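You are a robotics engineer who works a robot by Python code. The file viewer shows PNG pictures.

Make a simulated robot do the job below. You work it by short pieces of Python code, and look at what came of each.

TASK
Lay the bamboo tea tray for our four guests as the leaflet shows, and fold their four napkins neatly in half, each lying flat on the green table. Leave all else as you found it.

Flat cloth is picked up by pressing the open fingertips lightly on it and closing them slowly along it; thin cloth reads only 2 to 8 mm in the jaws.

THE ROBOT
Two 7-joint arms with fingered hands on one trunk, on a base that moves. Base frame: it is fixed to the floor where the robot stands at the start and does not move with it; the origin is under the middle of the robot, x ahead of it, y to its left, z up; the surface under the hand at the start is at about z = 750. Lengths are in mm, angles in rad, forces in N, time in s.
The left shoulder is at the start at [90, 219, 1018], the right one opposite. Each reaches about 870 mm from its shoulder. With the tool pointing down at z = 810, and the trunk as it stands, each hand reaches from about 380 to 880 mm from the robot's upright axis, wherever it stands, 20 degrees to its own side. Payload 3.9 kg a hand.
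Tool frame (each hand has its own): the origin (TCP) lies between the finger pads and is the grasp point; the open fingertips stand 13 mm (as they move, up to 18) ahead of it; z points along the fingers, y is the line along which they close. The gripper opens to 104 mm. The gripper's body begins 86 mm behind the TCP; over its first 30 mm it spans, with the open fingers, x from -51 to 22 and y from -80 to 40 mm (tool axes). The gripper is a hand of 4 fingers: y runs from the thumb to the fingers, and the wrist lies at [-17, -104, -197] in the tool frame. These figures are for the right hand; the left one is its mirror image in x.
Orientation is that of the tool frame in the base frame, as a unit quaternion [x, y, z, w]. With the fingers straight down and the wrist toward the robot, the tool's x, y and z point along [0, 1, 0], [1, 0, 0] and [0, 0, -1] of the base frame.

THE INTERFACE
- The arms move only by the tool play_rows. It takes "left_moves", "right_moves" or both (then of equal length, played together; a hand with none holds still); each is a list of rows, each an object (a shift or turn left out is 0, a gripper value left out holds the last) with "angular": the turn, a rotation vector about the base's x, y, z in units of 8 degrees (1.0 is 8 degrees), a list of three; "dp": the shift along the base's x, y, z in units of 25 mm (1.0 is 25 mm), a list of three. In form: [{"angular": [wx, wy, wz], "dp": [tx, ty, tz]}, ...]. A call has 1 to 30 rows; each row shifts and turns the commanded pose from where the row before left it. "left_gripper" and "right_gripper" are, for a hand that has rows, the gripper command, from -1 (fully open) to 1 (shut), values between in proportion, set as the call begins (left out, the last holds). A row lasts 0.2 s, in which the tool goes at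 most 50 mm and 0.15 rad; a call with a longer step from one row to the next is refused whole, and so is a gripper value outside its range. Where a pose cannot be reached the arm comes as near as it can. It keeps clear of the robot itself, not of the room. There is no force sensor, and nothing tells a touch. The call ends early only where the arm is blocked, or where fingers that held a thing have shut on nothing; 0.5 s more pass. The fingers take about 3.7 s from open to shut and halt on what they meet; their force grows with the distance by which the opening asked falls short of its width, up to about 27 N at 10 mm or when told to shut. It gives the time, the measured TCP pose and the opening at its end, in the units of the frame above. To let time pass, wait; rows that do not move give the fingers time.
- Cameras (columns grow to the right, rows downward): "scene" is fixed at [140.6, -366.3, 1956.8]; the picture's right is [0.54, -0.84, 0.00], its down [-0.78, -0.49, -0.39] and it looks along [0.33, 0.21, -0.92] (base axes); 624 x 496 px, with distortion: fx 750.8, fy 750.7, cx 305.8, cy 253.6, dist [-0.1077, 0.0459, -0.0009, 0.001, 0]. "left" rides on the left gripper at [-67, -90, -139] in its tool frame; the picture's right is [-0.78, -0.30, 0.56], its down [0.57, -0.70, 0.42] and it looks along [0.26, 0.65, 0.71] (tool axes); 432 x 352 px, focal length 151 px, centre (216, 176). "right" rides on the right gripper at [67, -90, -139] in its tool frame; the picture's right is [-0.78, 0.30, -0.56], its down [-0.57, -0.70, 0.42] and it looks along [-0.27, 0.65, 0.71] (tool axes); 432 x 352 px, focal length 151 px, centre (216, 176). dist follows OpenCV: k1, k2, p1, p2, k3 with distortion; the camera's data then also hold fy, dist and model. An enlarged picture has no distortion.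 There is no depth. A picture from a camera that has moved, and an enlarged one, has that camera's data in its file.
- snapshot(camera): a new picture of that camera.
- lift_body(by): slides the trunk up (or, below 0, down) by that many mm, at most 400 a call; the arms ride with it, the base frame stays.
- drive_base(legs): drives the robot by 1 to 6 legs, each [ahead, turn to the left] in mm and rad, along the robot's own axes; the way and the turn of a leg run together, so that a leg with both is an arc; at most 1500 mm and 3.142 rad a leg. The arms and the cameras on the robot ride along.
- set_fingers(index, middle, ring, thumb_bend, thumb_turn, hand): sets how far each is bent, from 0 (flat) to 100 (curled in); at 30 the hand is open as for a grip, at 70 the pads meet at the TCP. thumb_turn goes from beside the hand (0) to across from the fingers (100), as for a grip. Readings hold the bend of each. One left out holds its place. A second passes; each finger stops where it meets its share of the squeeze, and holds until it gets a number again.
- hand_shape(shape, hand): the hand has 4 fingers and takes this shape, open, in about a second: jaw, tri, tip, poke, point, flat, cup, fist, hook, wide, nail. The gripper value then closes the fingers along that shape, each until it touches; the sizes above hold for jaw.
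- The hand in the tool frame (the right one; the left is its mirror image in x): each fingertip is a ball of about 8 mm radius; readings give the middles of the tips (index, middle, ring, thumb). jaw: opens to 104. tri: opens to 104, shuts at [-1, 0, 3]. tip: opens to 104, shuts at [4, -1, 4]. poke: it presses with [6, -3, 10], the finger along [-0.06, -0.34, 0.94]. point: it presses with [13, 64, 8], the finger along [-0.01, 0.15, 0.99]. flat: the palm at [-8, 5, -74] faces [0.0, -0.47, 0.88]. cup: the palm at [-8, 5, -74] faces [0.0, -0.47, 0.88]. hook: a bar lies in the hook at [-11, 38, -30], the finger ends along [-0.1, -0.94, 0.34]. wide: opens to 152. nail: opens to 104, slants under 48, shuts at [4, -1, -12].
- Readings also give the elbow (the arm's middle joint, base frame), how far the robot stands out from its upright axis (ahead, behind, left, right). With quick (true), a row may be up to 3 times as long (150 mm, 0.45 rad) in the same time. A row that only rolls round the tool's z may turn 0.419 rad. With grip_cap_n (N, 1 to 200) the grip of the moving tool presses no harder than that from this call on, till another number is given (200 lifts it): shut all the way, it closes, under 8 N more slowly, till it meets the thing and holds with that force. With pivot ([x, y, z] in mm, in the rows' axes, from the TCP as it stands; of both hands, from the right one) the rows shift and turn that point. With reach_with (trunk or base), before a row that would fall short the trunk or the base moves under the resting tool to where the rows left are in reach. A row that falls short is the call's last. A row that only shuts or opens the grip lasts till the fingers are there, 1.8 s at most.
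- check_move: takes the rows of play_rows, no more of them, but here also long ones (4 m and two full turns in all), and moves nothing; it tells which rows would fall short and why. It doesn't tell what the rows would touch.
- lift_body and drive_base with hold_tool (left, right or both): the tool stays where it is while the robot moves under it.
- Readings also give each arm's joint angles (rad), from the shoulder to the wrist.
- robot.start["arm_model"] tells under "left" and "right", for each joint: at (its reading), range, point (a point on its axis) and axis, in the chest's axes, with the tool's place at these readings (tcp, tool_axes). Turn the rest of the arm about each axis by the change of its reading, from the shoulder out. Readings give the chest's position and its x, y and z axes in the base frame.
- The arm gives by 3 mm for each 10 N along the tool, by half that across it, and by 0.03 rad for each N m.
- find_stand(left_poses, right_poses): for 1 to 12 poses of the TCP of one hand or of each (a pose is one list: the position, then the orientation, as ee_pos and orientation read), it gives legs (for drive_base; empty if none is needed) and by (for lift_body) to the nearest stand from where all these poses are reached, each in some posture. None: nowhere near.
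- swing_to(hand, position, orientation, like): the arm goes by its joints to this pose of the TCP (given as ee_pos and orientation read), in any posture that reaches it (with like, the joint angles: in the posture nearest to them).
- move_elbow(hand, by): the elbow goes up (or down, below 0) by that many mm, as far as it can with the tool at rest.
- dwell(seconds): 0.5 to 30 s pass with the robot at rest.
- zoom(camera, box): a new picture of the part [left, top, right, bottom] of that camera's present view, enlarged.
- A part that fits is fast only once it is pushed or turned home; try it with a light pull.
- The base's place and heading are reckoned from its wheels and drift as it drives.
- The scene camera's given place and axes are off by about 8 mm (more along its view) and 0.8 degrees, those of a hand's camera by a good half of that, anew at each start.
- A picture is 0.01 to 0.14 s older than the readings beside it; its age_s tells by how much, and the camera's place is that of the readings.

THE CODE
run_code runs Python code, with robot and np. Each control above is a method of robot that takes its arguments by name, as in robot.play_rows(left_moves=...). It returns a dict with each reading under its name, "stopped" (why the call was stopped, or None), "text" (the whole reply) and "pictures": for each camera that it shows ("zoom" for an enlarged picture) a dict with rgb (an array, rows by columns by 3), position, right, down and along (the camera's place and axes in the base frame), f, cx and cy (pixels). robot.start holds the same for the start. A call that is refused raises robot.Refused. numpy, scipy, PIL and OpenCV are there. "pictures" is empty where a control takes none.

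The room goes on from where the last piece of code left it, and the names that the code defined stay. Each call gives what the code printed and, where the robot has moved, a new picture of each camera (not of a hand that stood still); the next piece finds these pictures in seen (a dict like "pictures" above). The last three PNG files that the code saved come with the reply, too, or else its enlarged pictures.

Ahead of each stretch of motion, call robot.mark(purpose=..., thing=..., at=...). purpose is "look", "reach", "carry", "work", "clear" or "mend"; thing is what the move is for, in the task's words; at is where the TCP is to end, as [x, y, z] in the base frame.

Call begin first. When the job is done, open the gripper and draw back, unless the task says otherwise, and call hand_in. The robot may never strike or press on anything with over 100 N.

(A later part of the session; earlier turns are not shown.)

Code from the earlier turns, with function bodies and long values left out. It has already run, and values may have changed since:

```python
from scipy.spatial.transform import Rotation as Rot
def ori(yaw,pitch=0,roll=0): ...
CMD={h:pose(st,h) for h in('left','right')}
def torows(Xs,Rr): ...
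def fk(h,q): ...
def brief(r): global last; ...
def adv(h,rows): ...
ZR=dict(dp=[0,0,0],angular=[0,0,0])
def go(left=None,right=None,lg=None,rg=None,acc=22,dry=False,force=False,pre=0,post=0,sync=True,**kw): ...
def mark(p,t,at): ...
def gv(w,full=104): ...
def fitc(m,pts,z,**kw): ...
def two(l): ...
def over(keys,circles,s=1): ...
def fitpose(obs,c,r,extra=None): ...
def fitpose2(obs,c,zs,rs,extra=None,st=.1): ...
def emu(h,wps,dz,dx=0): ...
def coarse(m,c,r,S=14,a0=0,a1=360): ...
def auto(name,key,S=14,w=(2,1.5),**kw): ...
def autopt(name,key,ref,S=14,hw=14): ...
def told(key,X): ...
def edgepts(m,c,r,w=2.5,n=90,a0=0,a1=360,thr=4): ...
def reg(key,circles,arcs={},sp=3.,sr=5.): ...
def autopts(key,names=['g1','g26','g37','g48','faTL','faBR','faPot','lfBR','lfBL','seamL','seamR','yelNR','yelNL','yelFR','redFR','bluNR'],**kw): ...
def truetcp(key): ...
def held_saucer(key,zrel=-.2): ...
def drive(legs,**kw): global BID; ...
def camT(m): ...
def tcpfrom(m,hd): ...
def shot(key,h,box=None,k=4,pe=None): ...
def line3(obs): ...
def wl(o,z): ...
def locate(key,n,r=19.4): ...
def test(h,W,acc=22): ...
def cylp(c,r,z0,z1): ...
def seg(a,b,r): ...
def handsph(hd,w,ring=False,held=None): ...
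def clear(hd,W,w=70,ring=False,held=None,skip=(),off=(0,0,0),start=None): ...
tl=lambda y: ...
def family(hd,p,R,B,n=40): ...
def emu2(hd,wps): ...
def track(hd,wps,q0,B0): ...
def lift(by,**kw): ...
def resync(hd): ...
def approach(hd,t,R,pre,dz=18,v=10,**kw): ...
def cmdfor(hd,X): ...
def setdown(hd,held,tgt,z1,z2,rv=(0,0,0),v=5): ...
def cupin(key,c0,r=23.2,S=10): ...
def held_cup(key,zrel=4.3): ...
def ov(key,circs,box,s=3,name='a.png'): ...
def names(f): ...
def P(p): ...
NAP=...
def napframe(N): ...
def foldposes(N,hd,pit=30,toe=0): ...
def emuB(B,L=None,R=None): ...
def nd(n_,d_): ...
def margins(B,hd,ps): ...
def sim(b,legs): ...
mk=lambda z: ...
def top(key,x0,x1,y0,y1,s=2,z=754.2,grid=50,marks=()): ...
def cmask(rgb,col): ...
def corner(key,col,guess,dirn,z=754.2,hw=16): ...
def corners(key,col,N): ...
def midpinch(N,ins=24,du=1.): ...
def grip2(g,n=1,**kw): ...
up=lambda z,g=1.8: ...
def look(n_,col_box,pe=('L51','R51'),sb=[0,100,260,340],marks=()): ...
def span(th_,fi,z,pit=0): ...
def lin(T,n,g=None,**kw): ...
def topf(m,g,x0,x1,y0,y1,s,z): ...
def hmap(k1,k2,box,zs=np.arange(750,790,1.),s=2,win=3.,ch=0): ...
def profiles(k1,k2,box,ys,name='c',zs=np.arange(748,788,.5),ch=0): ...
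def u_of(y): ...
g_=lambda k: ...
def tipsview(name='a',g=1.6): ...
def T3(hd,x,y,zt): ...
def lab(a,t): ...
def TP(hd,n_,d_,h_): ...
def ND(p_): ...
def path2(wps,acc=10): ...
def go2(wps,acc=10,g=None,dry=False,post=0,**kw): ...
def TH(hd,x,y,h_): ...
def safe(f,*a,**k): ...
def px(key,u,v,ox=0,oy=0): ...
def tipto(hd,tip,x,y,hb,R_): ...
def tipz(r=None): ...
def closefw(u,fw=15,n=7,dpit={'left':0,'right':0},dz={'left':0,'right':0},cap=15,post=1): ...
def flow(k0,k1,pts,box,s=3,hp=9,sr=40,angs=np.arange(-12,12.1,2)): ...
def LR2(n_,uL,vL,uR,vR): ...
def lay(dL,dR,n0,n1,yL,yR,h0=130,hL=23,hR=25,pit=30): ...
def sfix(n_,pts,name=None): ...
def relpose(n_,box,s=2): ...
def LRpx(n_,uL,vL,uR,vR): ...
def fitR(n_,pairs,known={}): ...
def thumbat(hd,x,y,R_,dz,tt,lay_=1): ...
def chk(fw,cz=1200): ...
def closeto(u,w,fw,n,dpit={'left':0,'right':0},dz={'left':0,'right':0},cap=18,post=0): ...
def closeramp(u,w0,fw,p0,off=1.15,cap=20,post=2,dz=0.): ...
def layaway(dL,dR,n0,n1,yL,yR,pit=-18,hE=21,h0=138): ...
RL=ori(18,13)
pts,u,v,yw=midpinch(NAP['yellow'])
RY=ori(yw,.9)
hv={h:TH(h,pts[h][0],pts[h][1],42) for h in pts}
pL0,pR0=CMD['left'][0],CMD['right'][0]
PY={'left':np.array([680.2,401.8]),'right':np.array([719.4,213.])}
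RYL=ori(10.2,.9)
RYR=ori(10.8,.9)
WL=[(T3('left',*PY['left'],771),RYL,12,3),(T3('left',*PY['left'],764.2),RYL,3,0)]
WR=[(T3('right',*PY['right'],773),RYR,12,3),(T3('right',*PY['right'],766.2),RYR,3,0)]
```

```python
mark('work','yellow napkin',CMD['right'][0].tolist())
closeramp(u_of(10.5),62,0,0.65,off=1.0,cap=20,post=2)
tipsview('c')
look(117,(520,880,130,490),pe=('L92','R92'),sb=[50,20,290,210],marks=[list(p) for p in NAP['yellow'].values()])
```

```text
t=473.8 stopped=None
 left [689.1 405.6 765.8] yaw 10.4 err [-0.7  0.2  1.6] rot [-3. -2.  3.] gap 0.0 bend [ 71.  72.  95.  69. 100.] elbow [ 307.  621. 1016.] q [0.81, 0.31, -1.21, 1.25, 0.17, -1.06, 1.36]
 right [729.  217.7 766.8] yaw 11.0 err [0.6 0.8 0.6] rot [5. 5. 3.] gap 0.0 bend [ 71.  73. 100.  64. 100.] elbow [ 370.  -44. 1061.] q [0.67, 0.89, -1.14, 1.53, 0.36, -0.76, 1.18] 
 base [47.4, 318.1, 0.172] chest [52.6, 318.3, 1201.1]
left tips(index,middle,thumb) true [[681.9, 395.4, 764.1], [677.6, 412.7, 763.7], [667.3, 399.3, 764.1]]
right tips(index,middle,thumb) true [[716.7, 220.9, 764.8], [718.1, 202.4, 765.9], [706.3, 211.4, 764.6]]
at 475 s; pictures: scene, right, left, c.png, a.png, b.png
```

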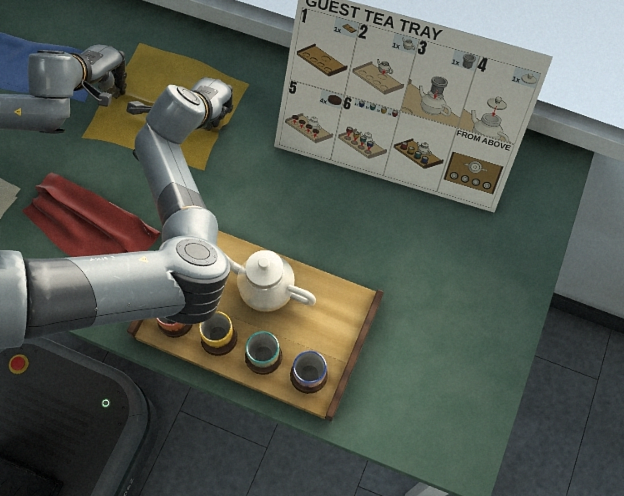

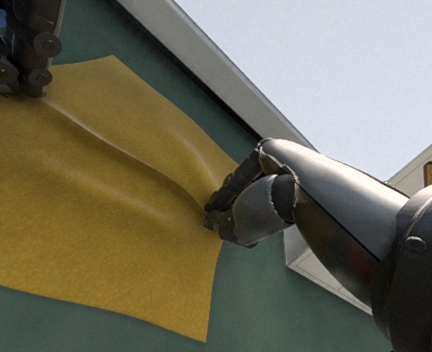

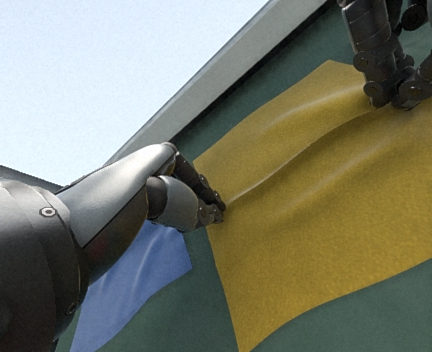

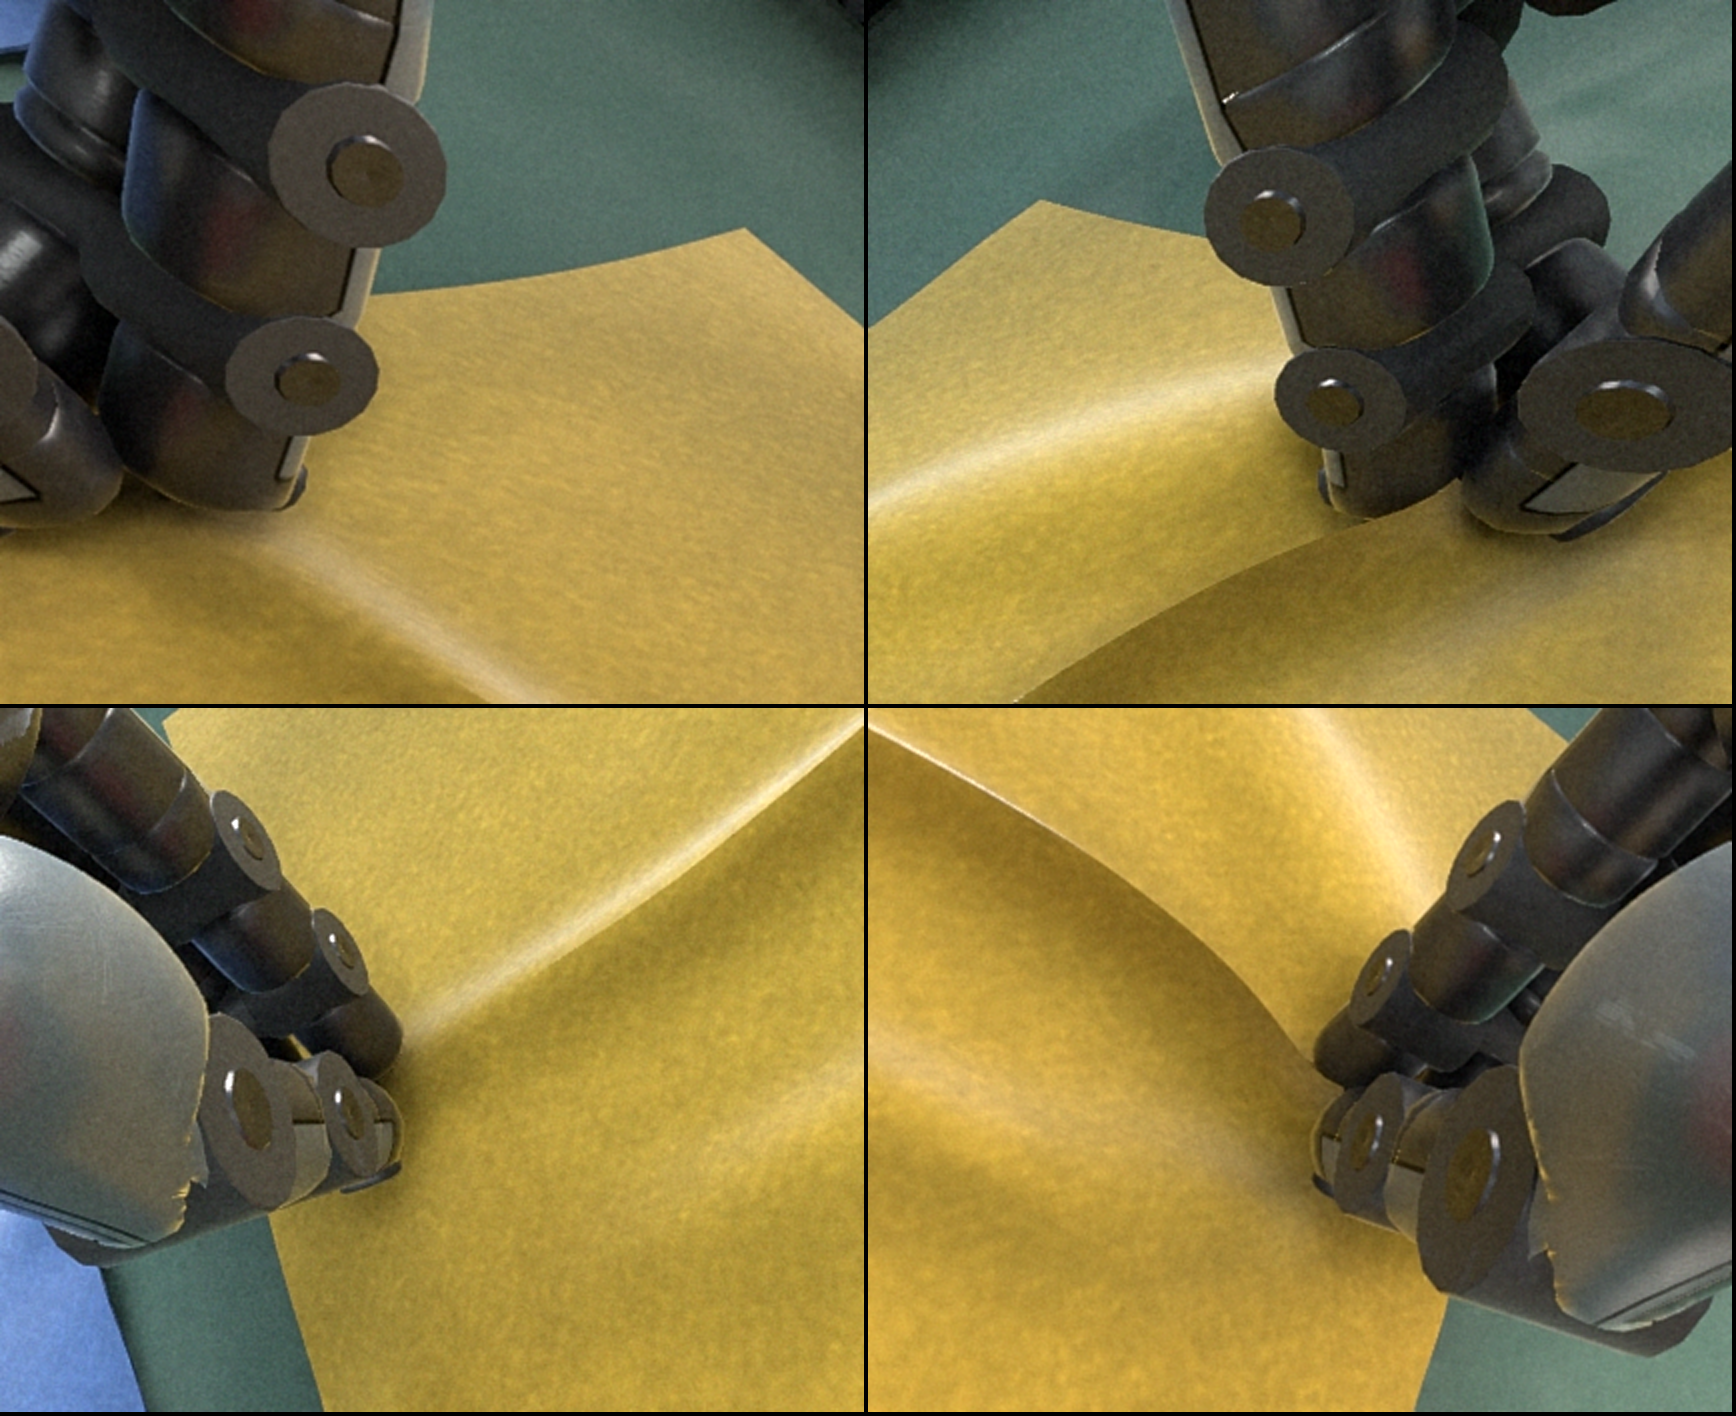

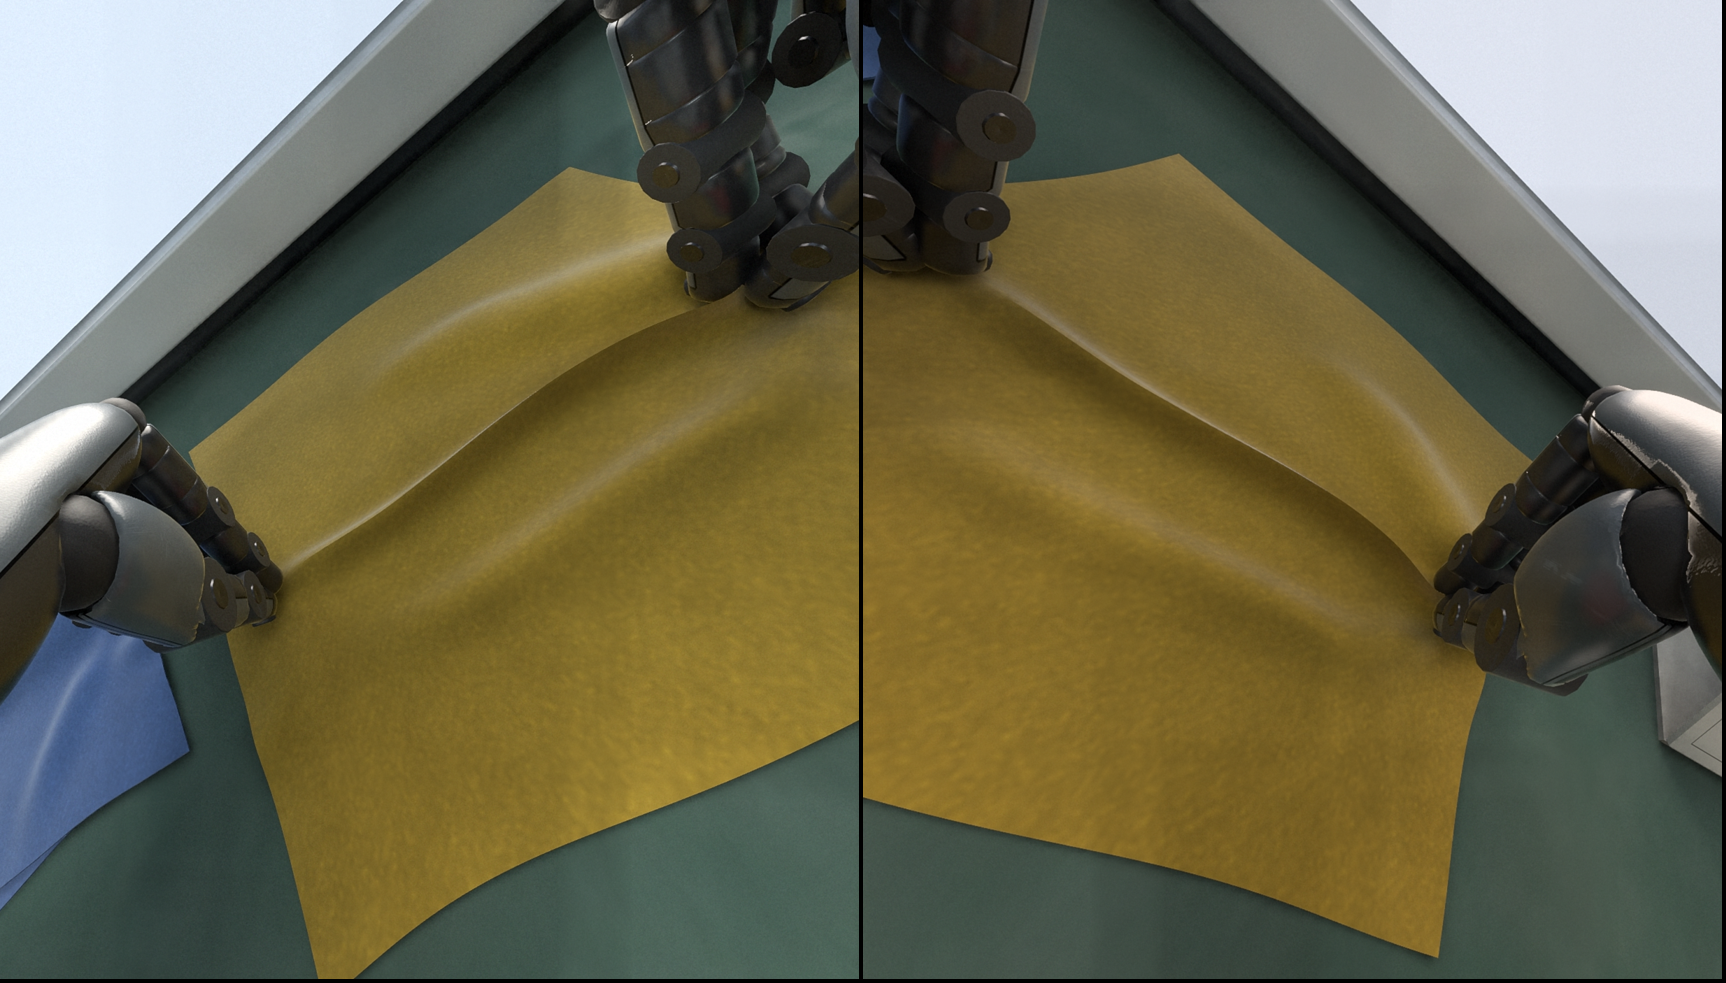

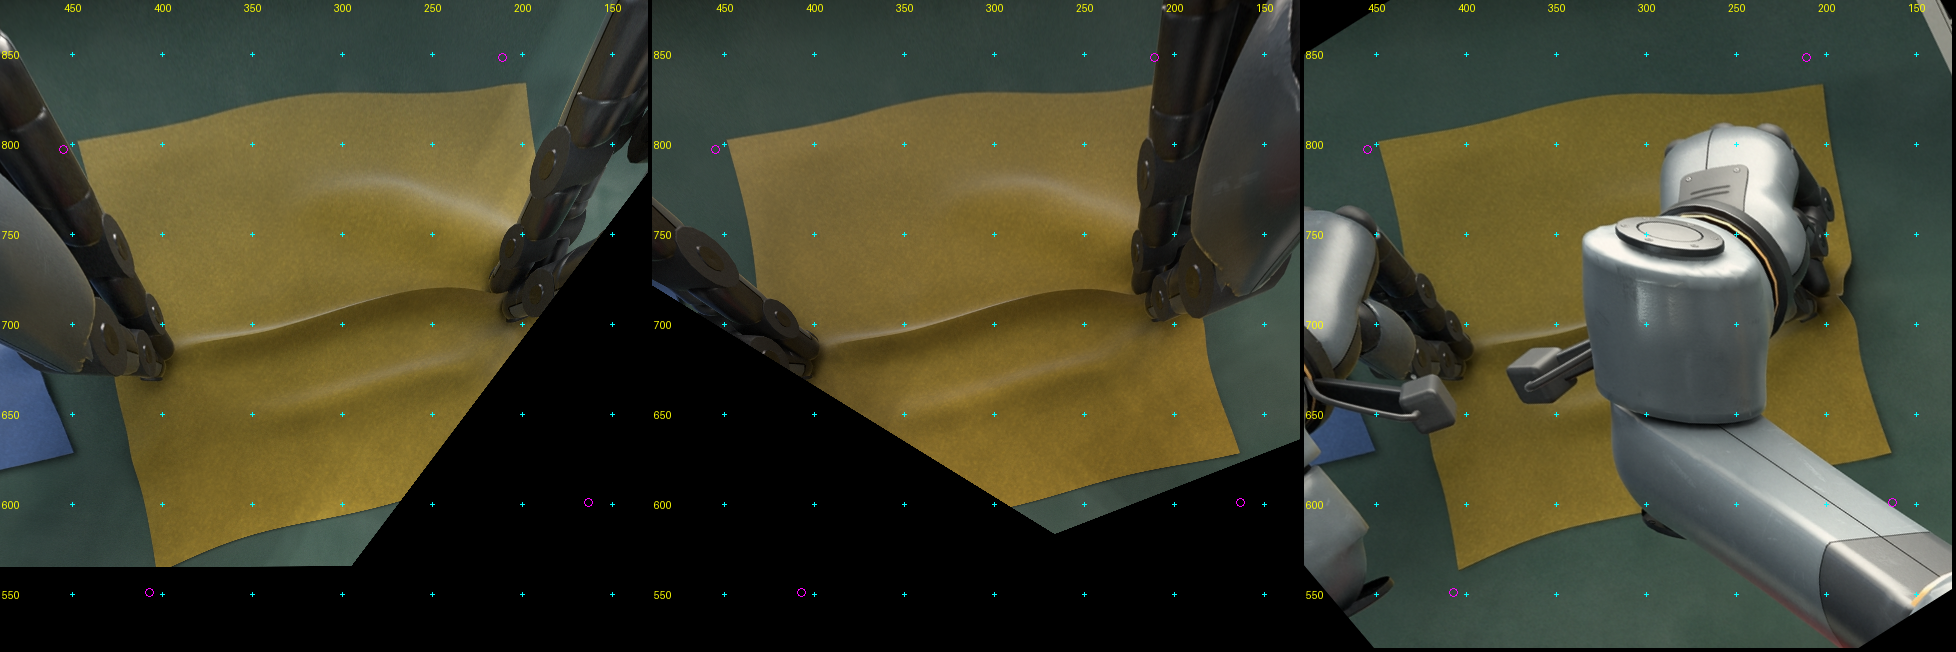

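```python
mark('mend','yellow napkin',(CMD['left'][0]+[0,0,14]).tolist())
WL=[(CMD['left'][0]+[0,0,16],ori(10.2,.7),6,0)]
WR=[(CMD['right'][0]+[0,0,20],CMD['right'][1],5,0)]
safe(lambda:go(left=WL,right=WR,lg=gv(50),post=4))
tipz()
tipsview('c')
look(118,(520,880,130,490),pe=('L92','R92'),sb=[50,20,290,210])
```

```text
8 rows
t=476.4 stopped=None
 left [690.3 406.5 779.6] yaw 10.4 err [ 0.5  1.1 -0.6] rot [1. 4. 3.] gap 48.7 bend [ 50.  51.  95.  52. 100.] elbow [ 314.  621. 1023.] q [0.83, 0.32, -1.17, 1.27, 0.27, -1.12, 1.28]
 right [729.4 216.6 785.7] yaw 11.0 err [ 1.  -0.3 -0.5] rot [5. 5. 3.] gap 0.0 bend [ 71.  73. 100.  66. 100.] elbow [ 372.  -51. 1073.] q [0.69, 0.93, -1.15, 1.59, 0.39, -0.79, 1.18] 
 base [47.4, 318.1, 0.172] chest [53.9, 318.4, 1201.3]
left tips(index,middle,thumb) true [[714.1, 399.5, 777.6], [711.1, 419.9, 777.4], [648.5, 397.9, 778.2]]
right tips(index,middle,thumb) true [[717.7, 219.1, 783.3], [718.3, 200.8, 783.5], [708.2, 210.2, 783.0]]
at 476 s; pictures: scene, right, left, c.png, a.png, b.png
```

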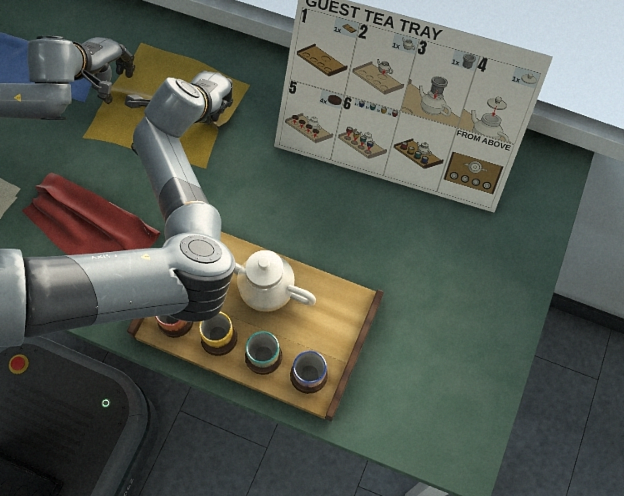

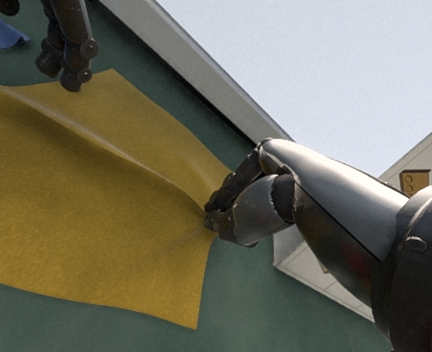

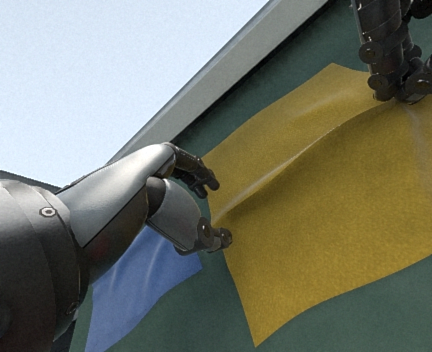

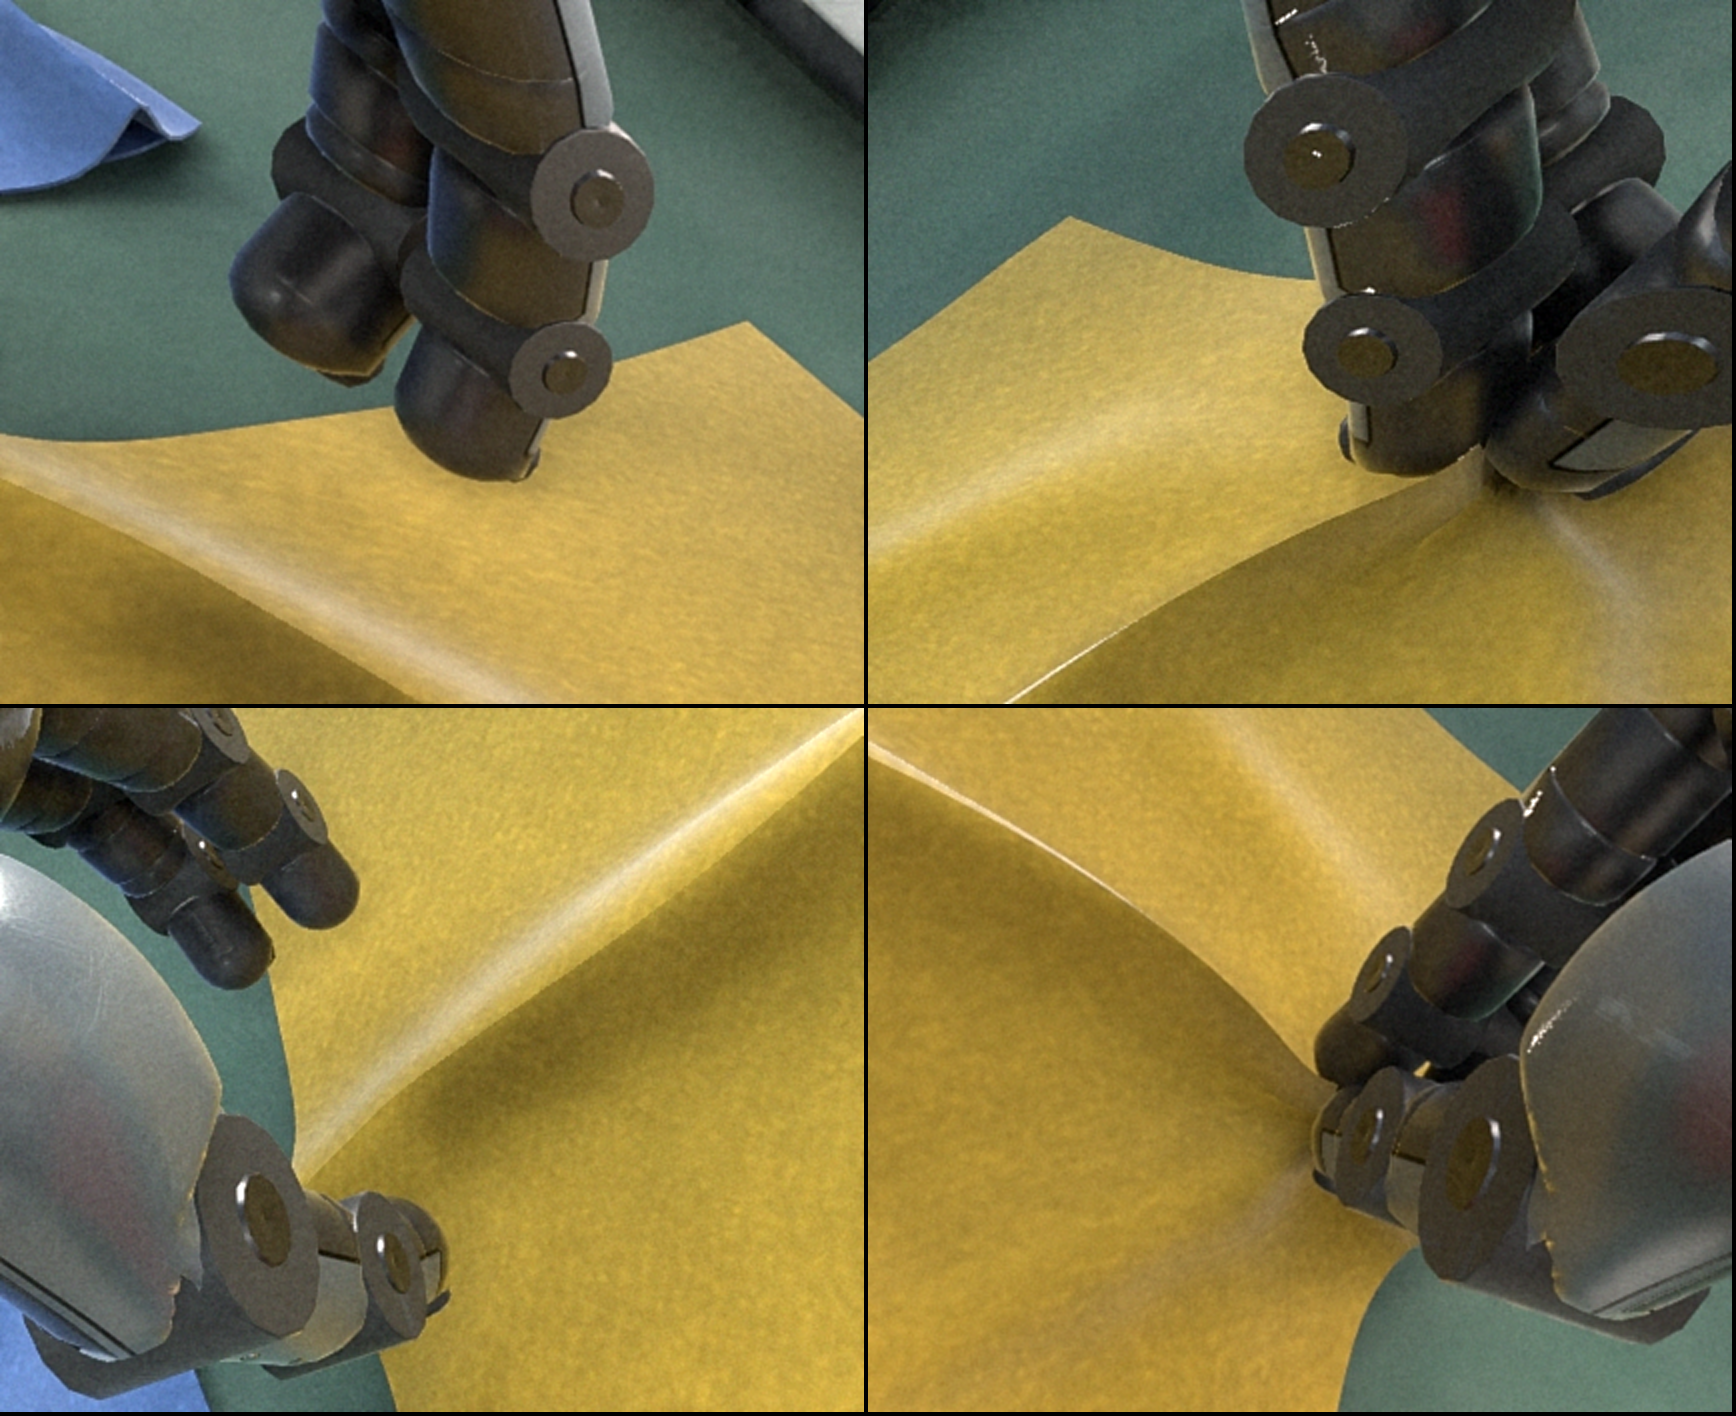

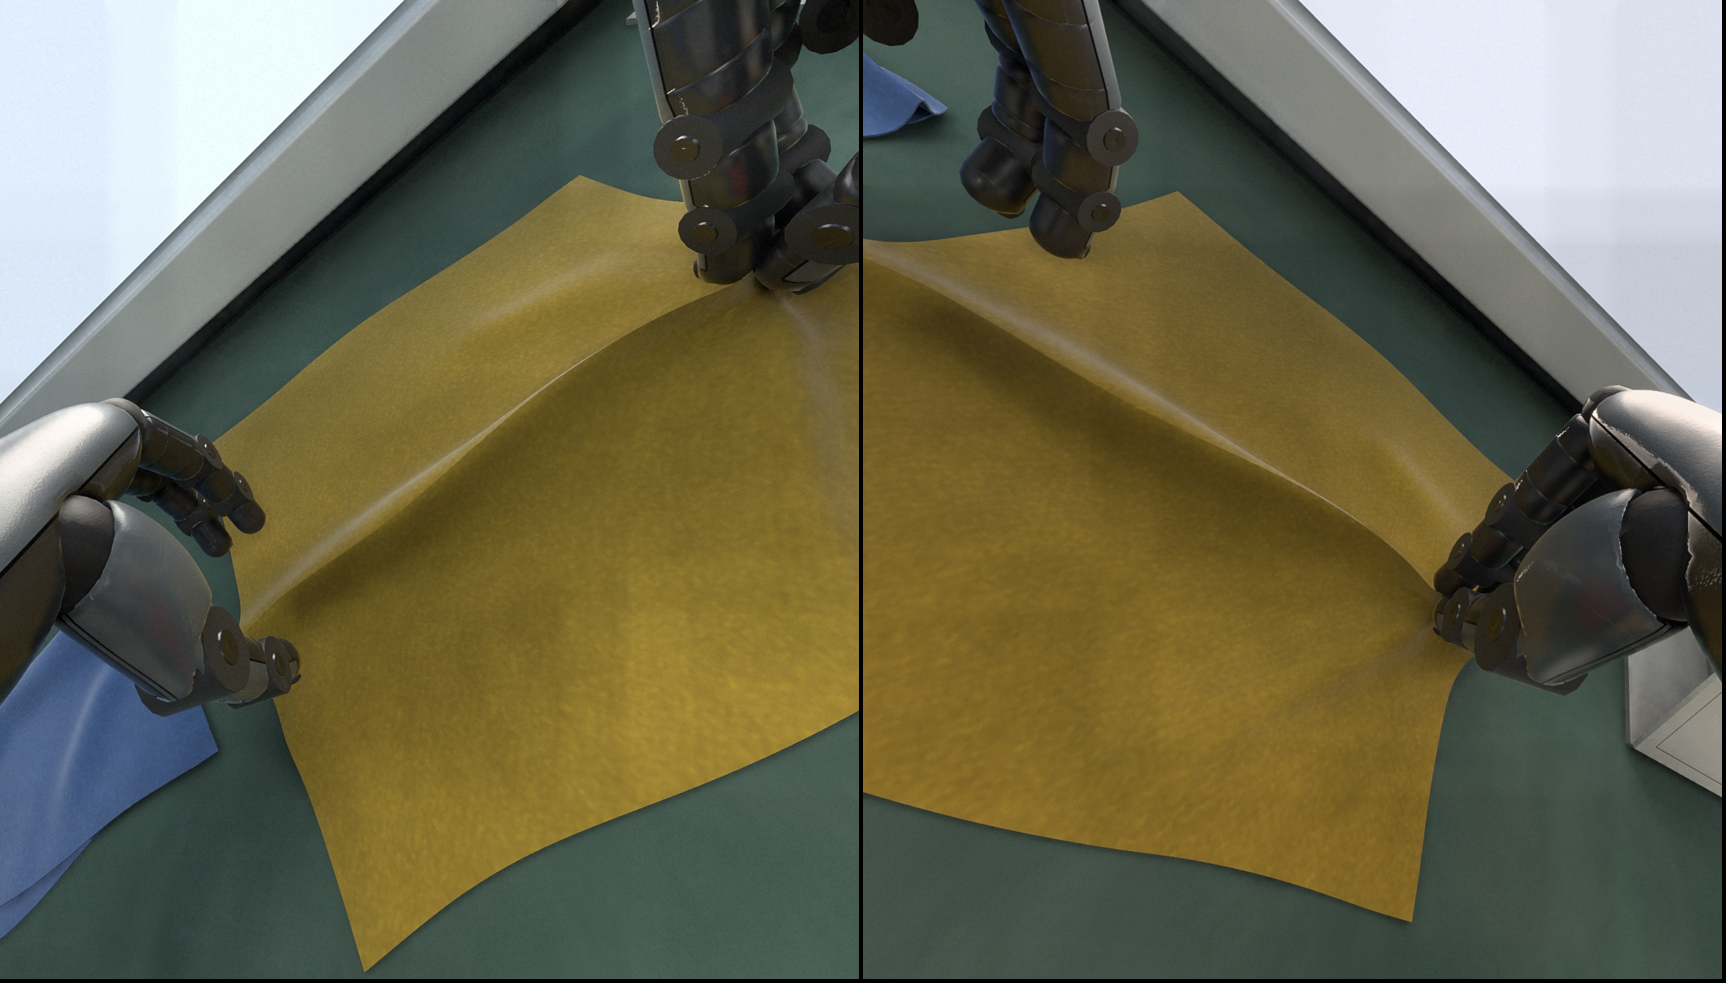

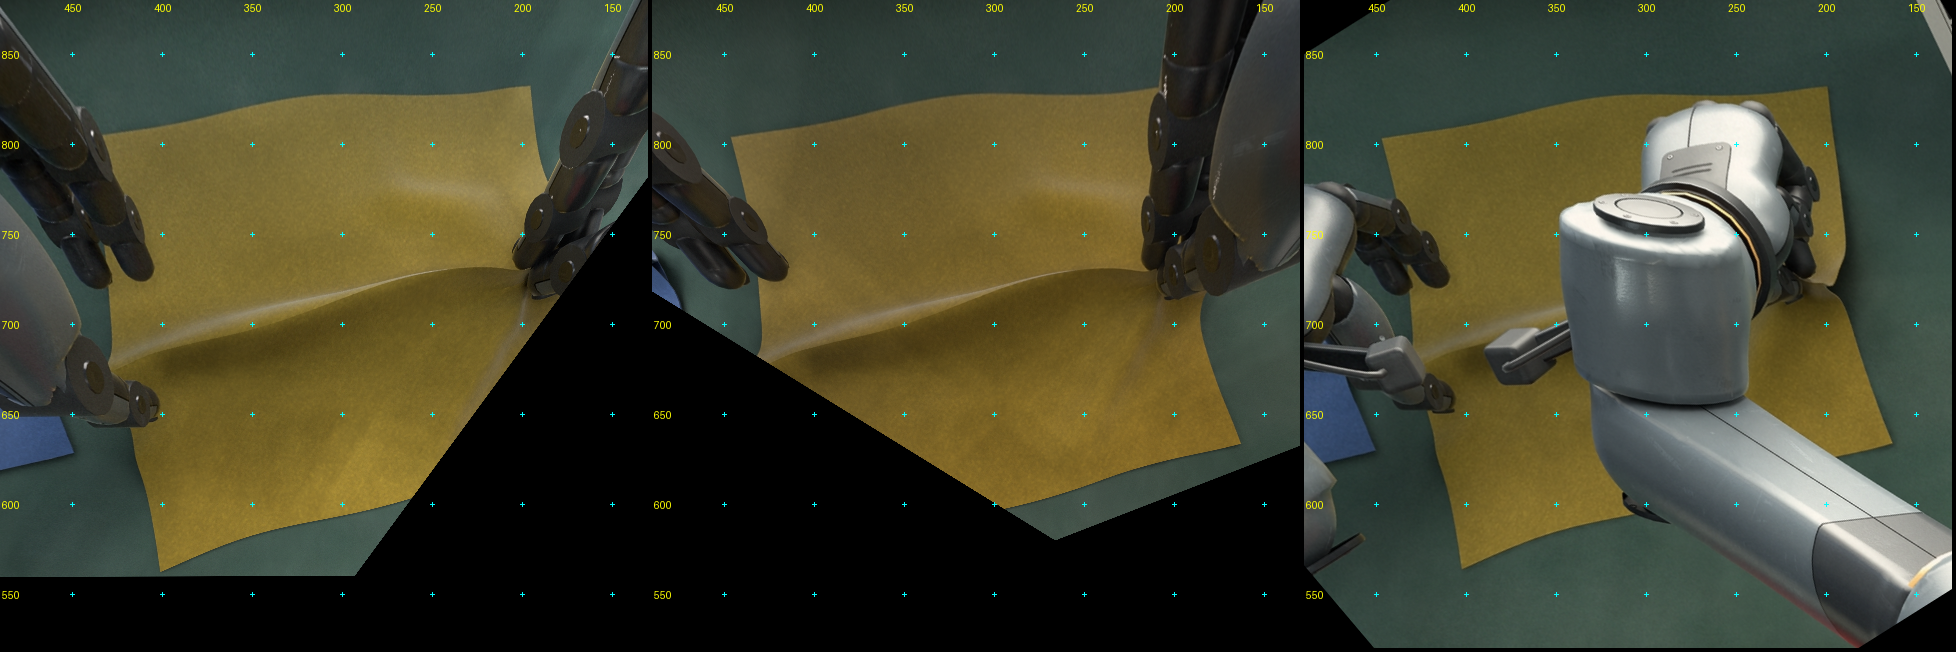

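```python
profiles('L118','R118',(610,770,260,440),[415,405,395,380,360,330,300,270],'c',zs=np.arange(748,795,.5),ch=0)
```

```text
at 476 s; pictures: c.png
```

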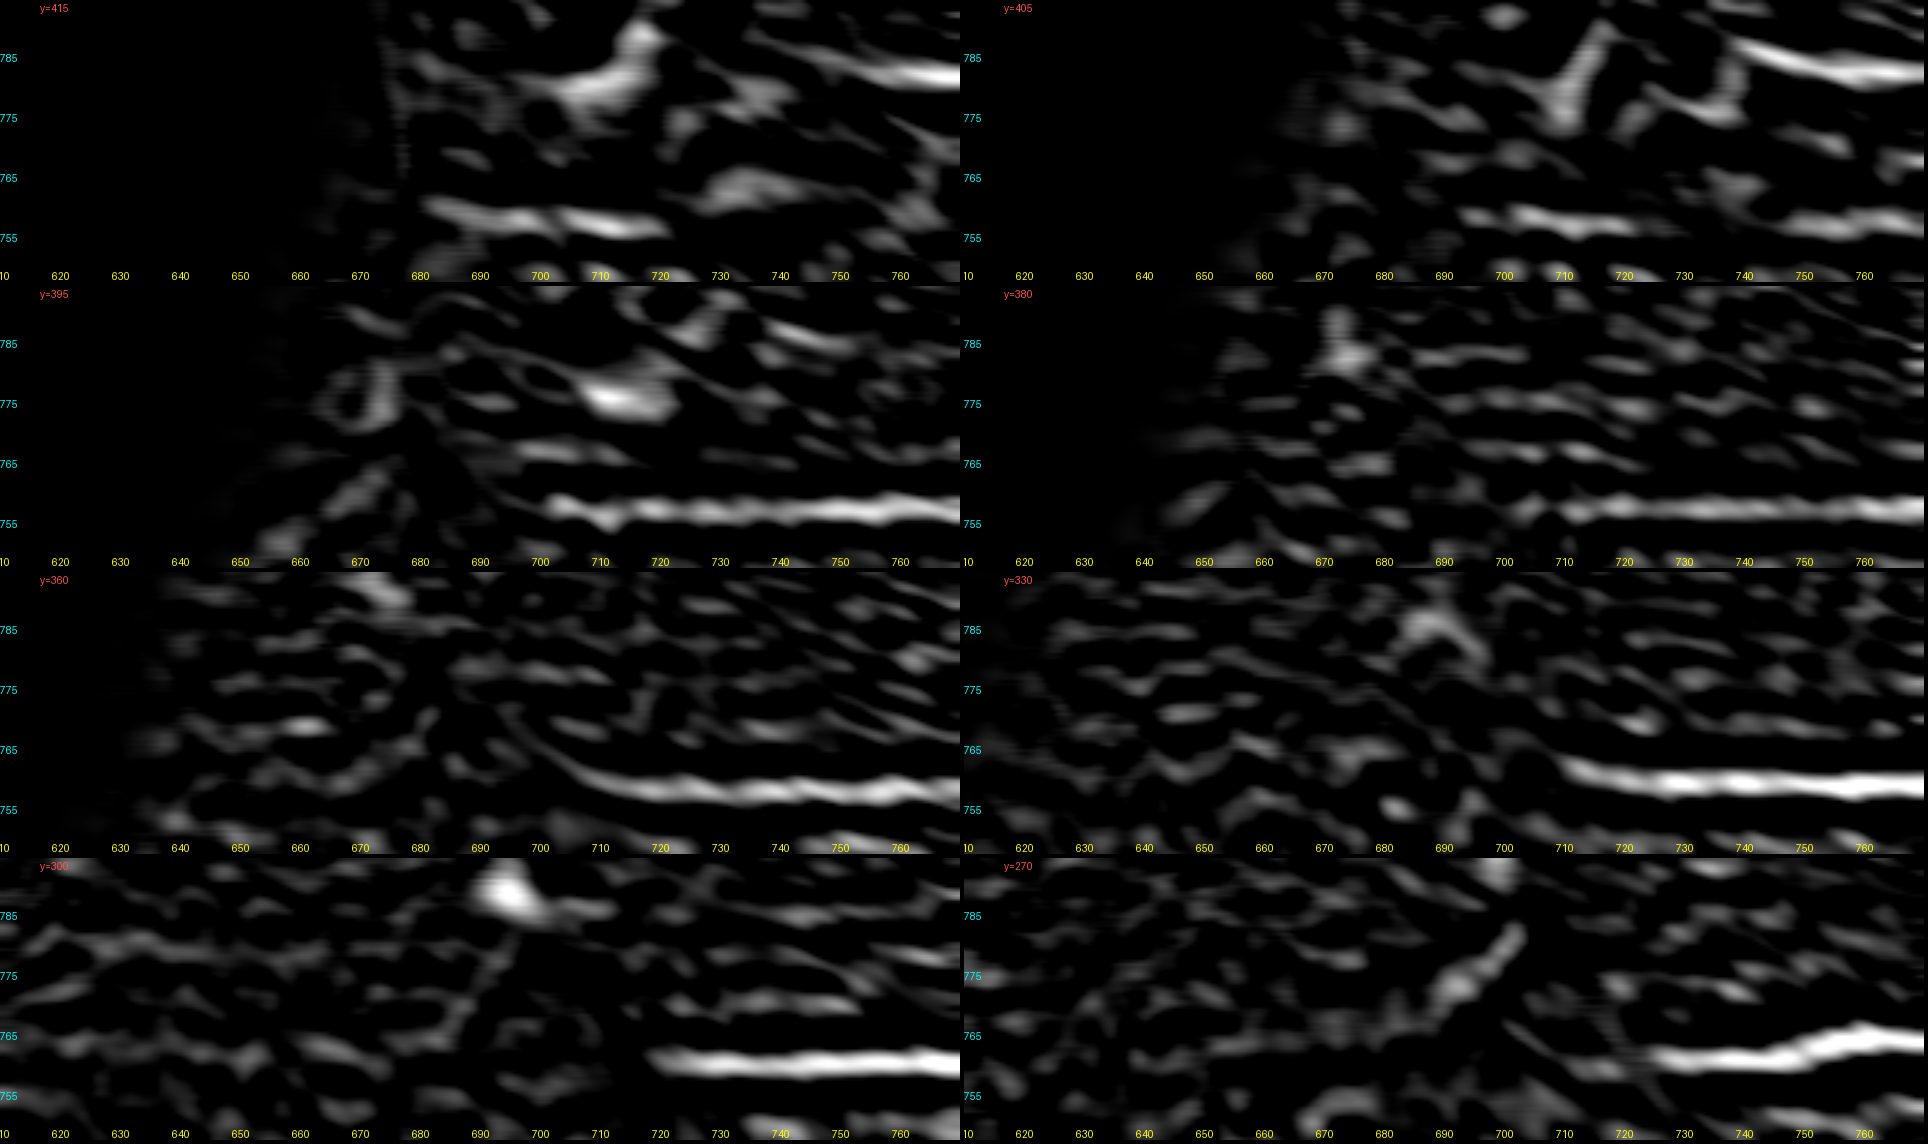

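```python
RYL=ori(11,.6)
WL=[(T3('left',683,391,772),RYL,8,3),(T3('left',683,391,764.1),RYL,3,0)]
mark('mend','yellow napkin',WL[-1][0].tolist())
safe(lambda:go(left=WL))
tipz()
def close1(hd,u,w0,fw,p0,off=1.0,cap=20,post=2,dz=0.):
    n=int(np.ceil(w0/5.6));P0,R0=CMD[hd];v=np.array([-u[1],u[0],0.]);X=[P0];RR=[R0]
    for i in range(1,n+1):
        sp=max(w0*(1-(i+1)/n),0)+16;k=min(1,i/3)
        dp=k*max(np.degrees(off/sp)-p0,0)
        X.append(P0+np.r_[u[:2],0]*fw*i/n+[0,0,dz*k]);RR.append(Rot.from_rotvec(-np.radians(dp)*v)*R0)
    rows=torows(np.array(X),Rot.concatenate(RR))+[ZR]*post
    r=robot.play_rows(**{hd+'_moves':rows,hd+'_gripper':1.},grip_cap_n=cap)
    CMD[hd]=adv(hd,rows);brief(r);tipz(r)
    if r['stopped']: resync(hd);print('resynced')
tipsview('c')
```

```text
5 rows
t=477.7 stopped=None
 left [693.5 395.3 764.1] yaw 10.9 err [0.9 0.7 0. ] rot [ 2.  2. -2.] gap 48.8 bend [ 51.  51.  95.  52. 100.] elbow [ 316.  604. 1020.] q [0.84, 0.26, -1.19, 1.18, 0.25, -1.09, 1.31]
 right [729.3 216.6 785.6] yaw 11.0 err [ 0.9 -0.3 -0.6] rot [5. 5. 3.] gap 0.0 bend [ 71.  73. 100.  66. 100.] elbow [ 372.  -51. 1073.] q [0.69, 0.93, -1.15, 1.59, 0.39, -0.79, 1.18] 
 base [47.4, 318.1, 0.172] chest [53.9, 318.3, 1201.3]
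left tips(index,middle,thumb) true [[717.3, 388.6, 762.1], [714.1, 408.9, 761.9], [651.7, 386.4, 762.7]]
right tips(index,middle,thumb) true [[717.6, 219.1, 783.2], [718.2, 200.8, 783.4], [708.1, 210.2, 782.9]]
at 478 s; pictures: scene, left, c.png
```

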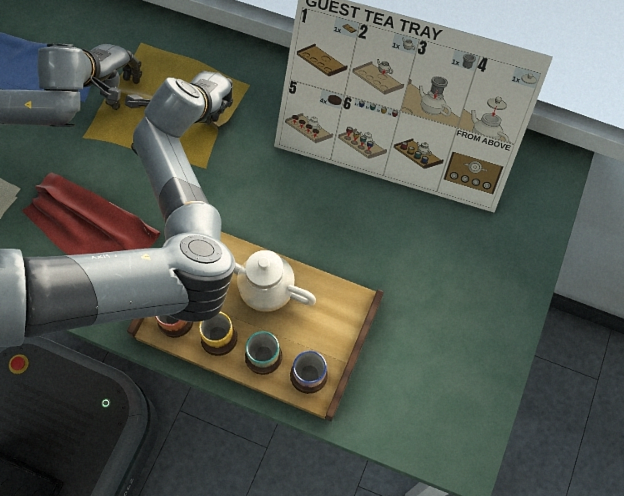

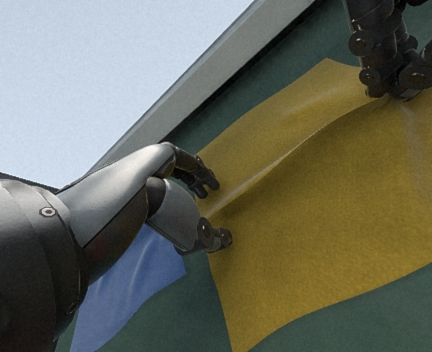

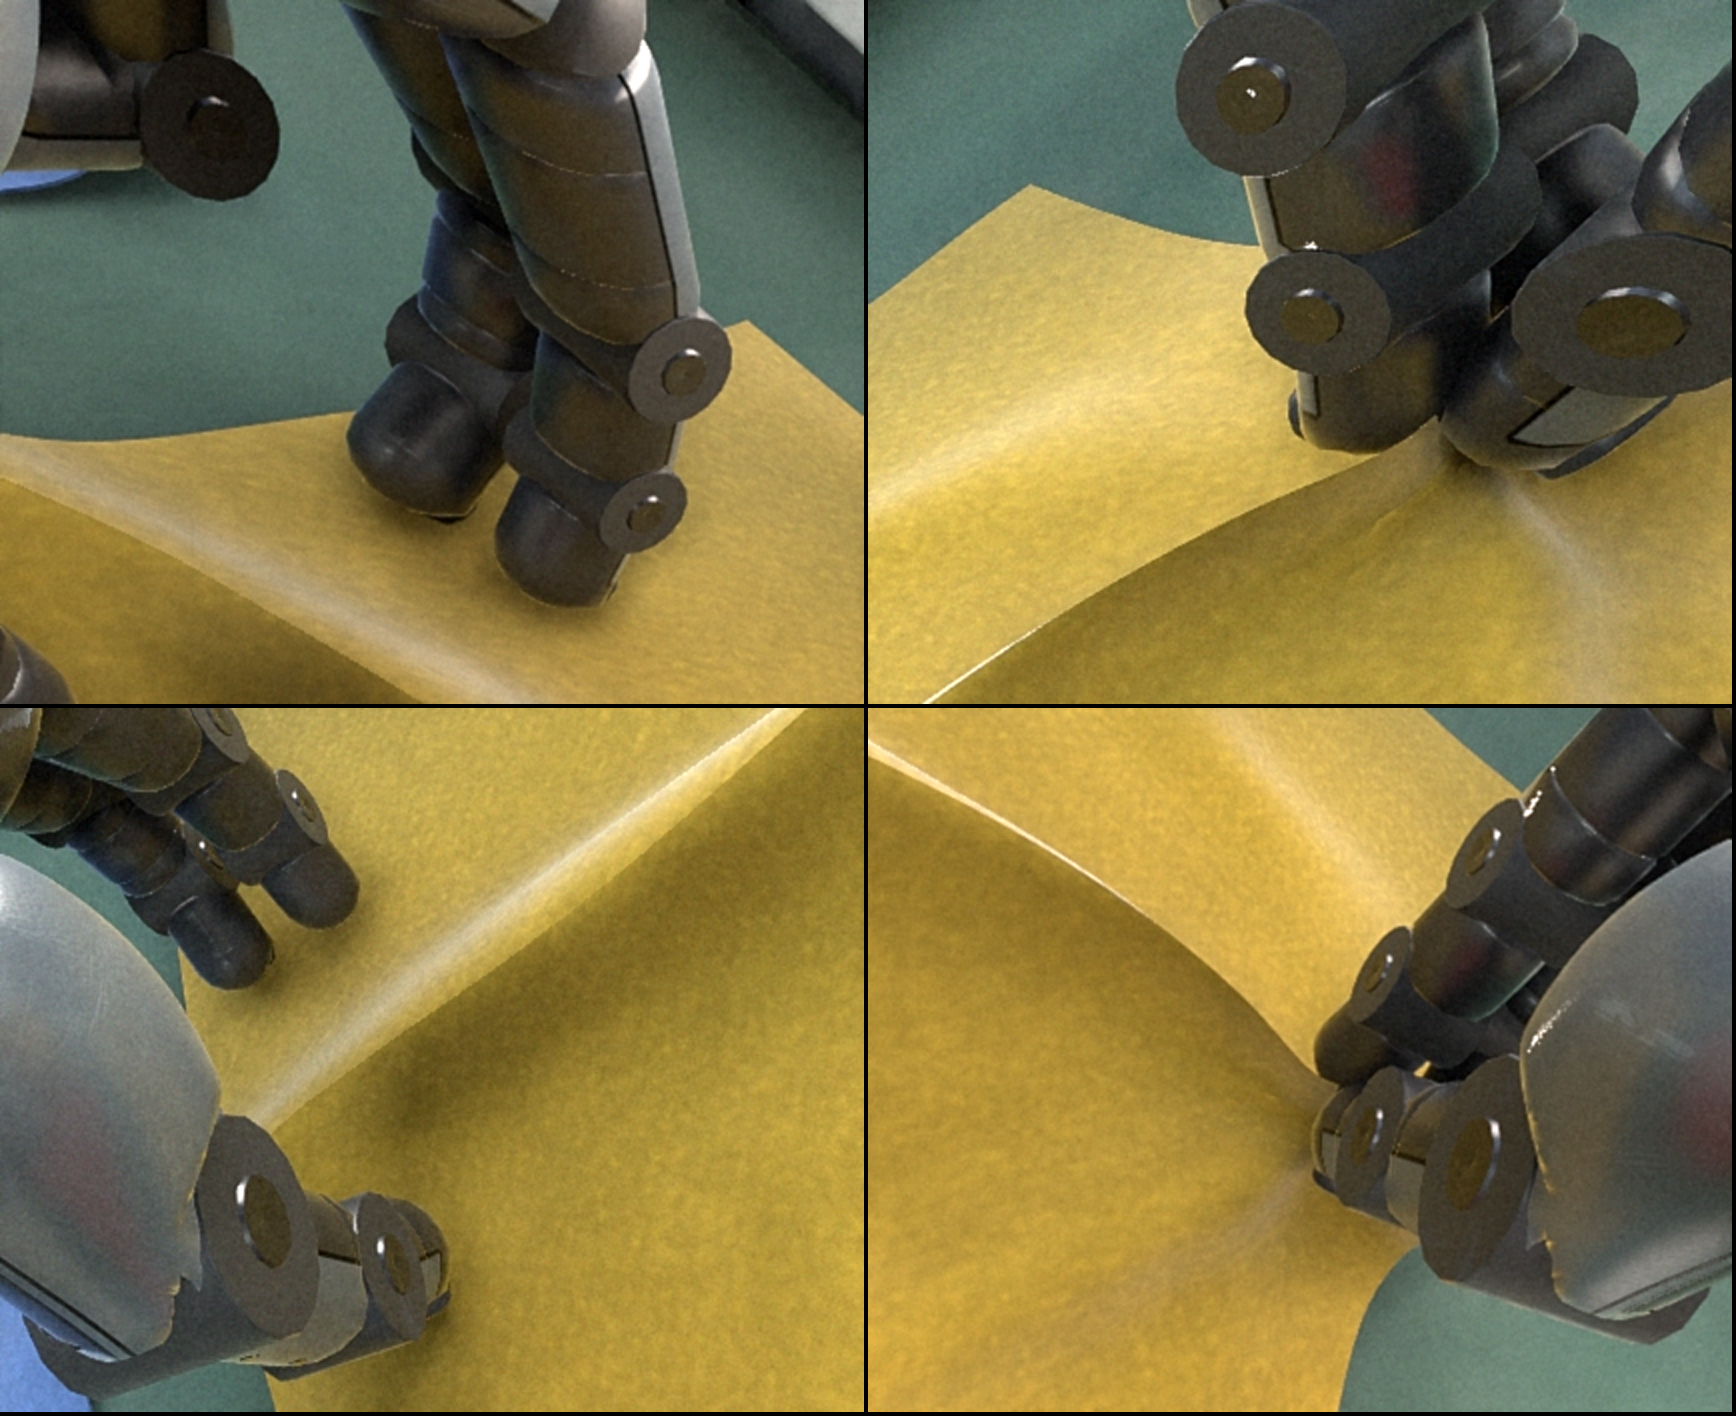

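```python
close1('left',u_of(11),49,0,0.6,off=0.9,cap=20,post=2,dz=-0.1)
tipsview('c')
look(119,(520,880,130,490),pe=('L92','R92'),sb=[50,20,290,210])
```

```text
t=480.3 stopped=None
 left [693.  395.1 766. ] yaw 10.8 err [0.4 0.5 2. ] rot [-2. -1. -4.] gap 0.0 bend [ 71.  71.  95.  70. 100.] elbow [ 313.  611. 1018.] q [0.83, 0.28, -1.22, 1.22, 0.19, -1.07, 1.36]
 right [729.2 216.9 786.7] yaw 11.0 err [0.8 0.  0.5] rot [5. 2. 3.] gap 0.0 bend [ 71.  73. 100.  66. 100.] elbow [ 372.  -51. 1073.] q [0.69, 0.93, -1.15, 1.59, 0.4, -0.79, 1.18] 
 base [47.4, 318.1, 0.172] chest [53.2, 318.3, 1200.5]
left tips(index,middle,thumb) true [[684.8, 383.7, 764.1], [681.7, 402.2, 763.3], [673.5, 389.9, 763.2]]
right tips(index,middle,thumb) true [[717.5, 219.4, 784.3], [718.1, 201.1, 784.5], [708.0, 210.5, 784.0]]
at 480 s; pictures: scene, left, c.png, a.png, b.png
```

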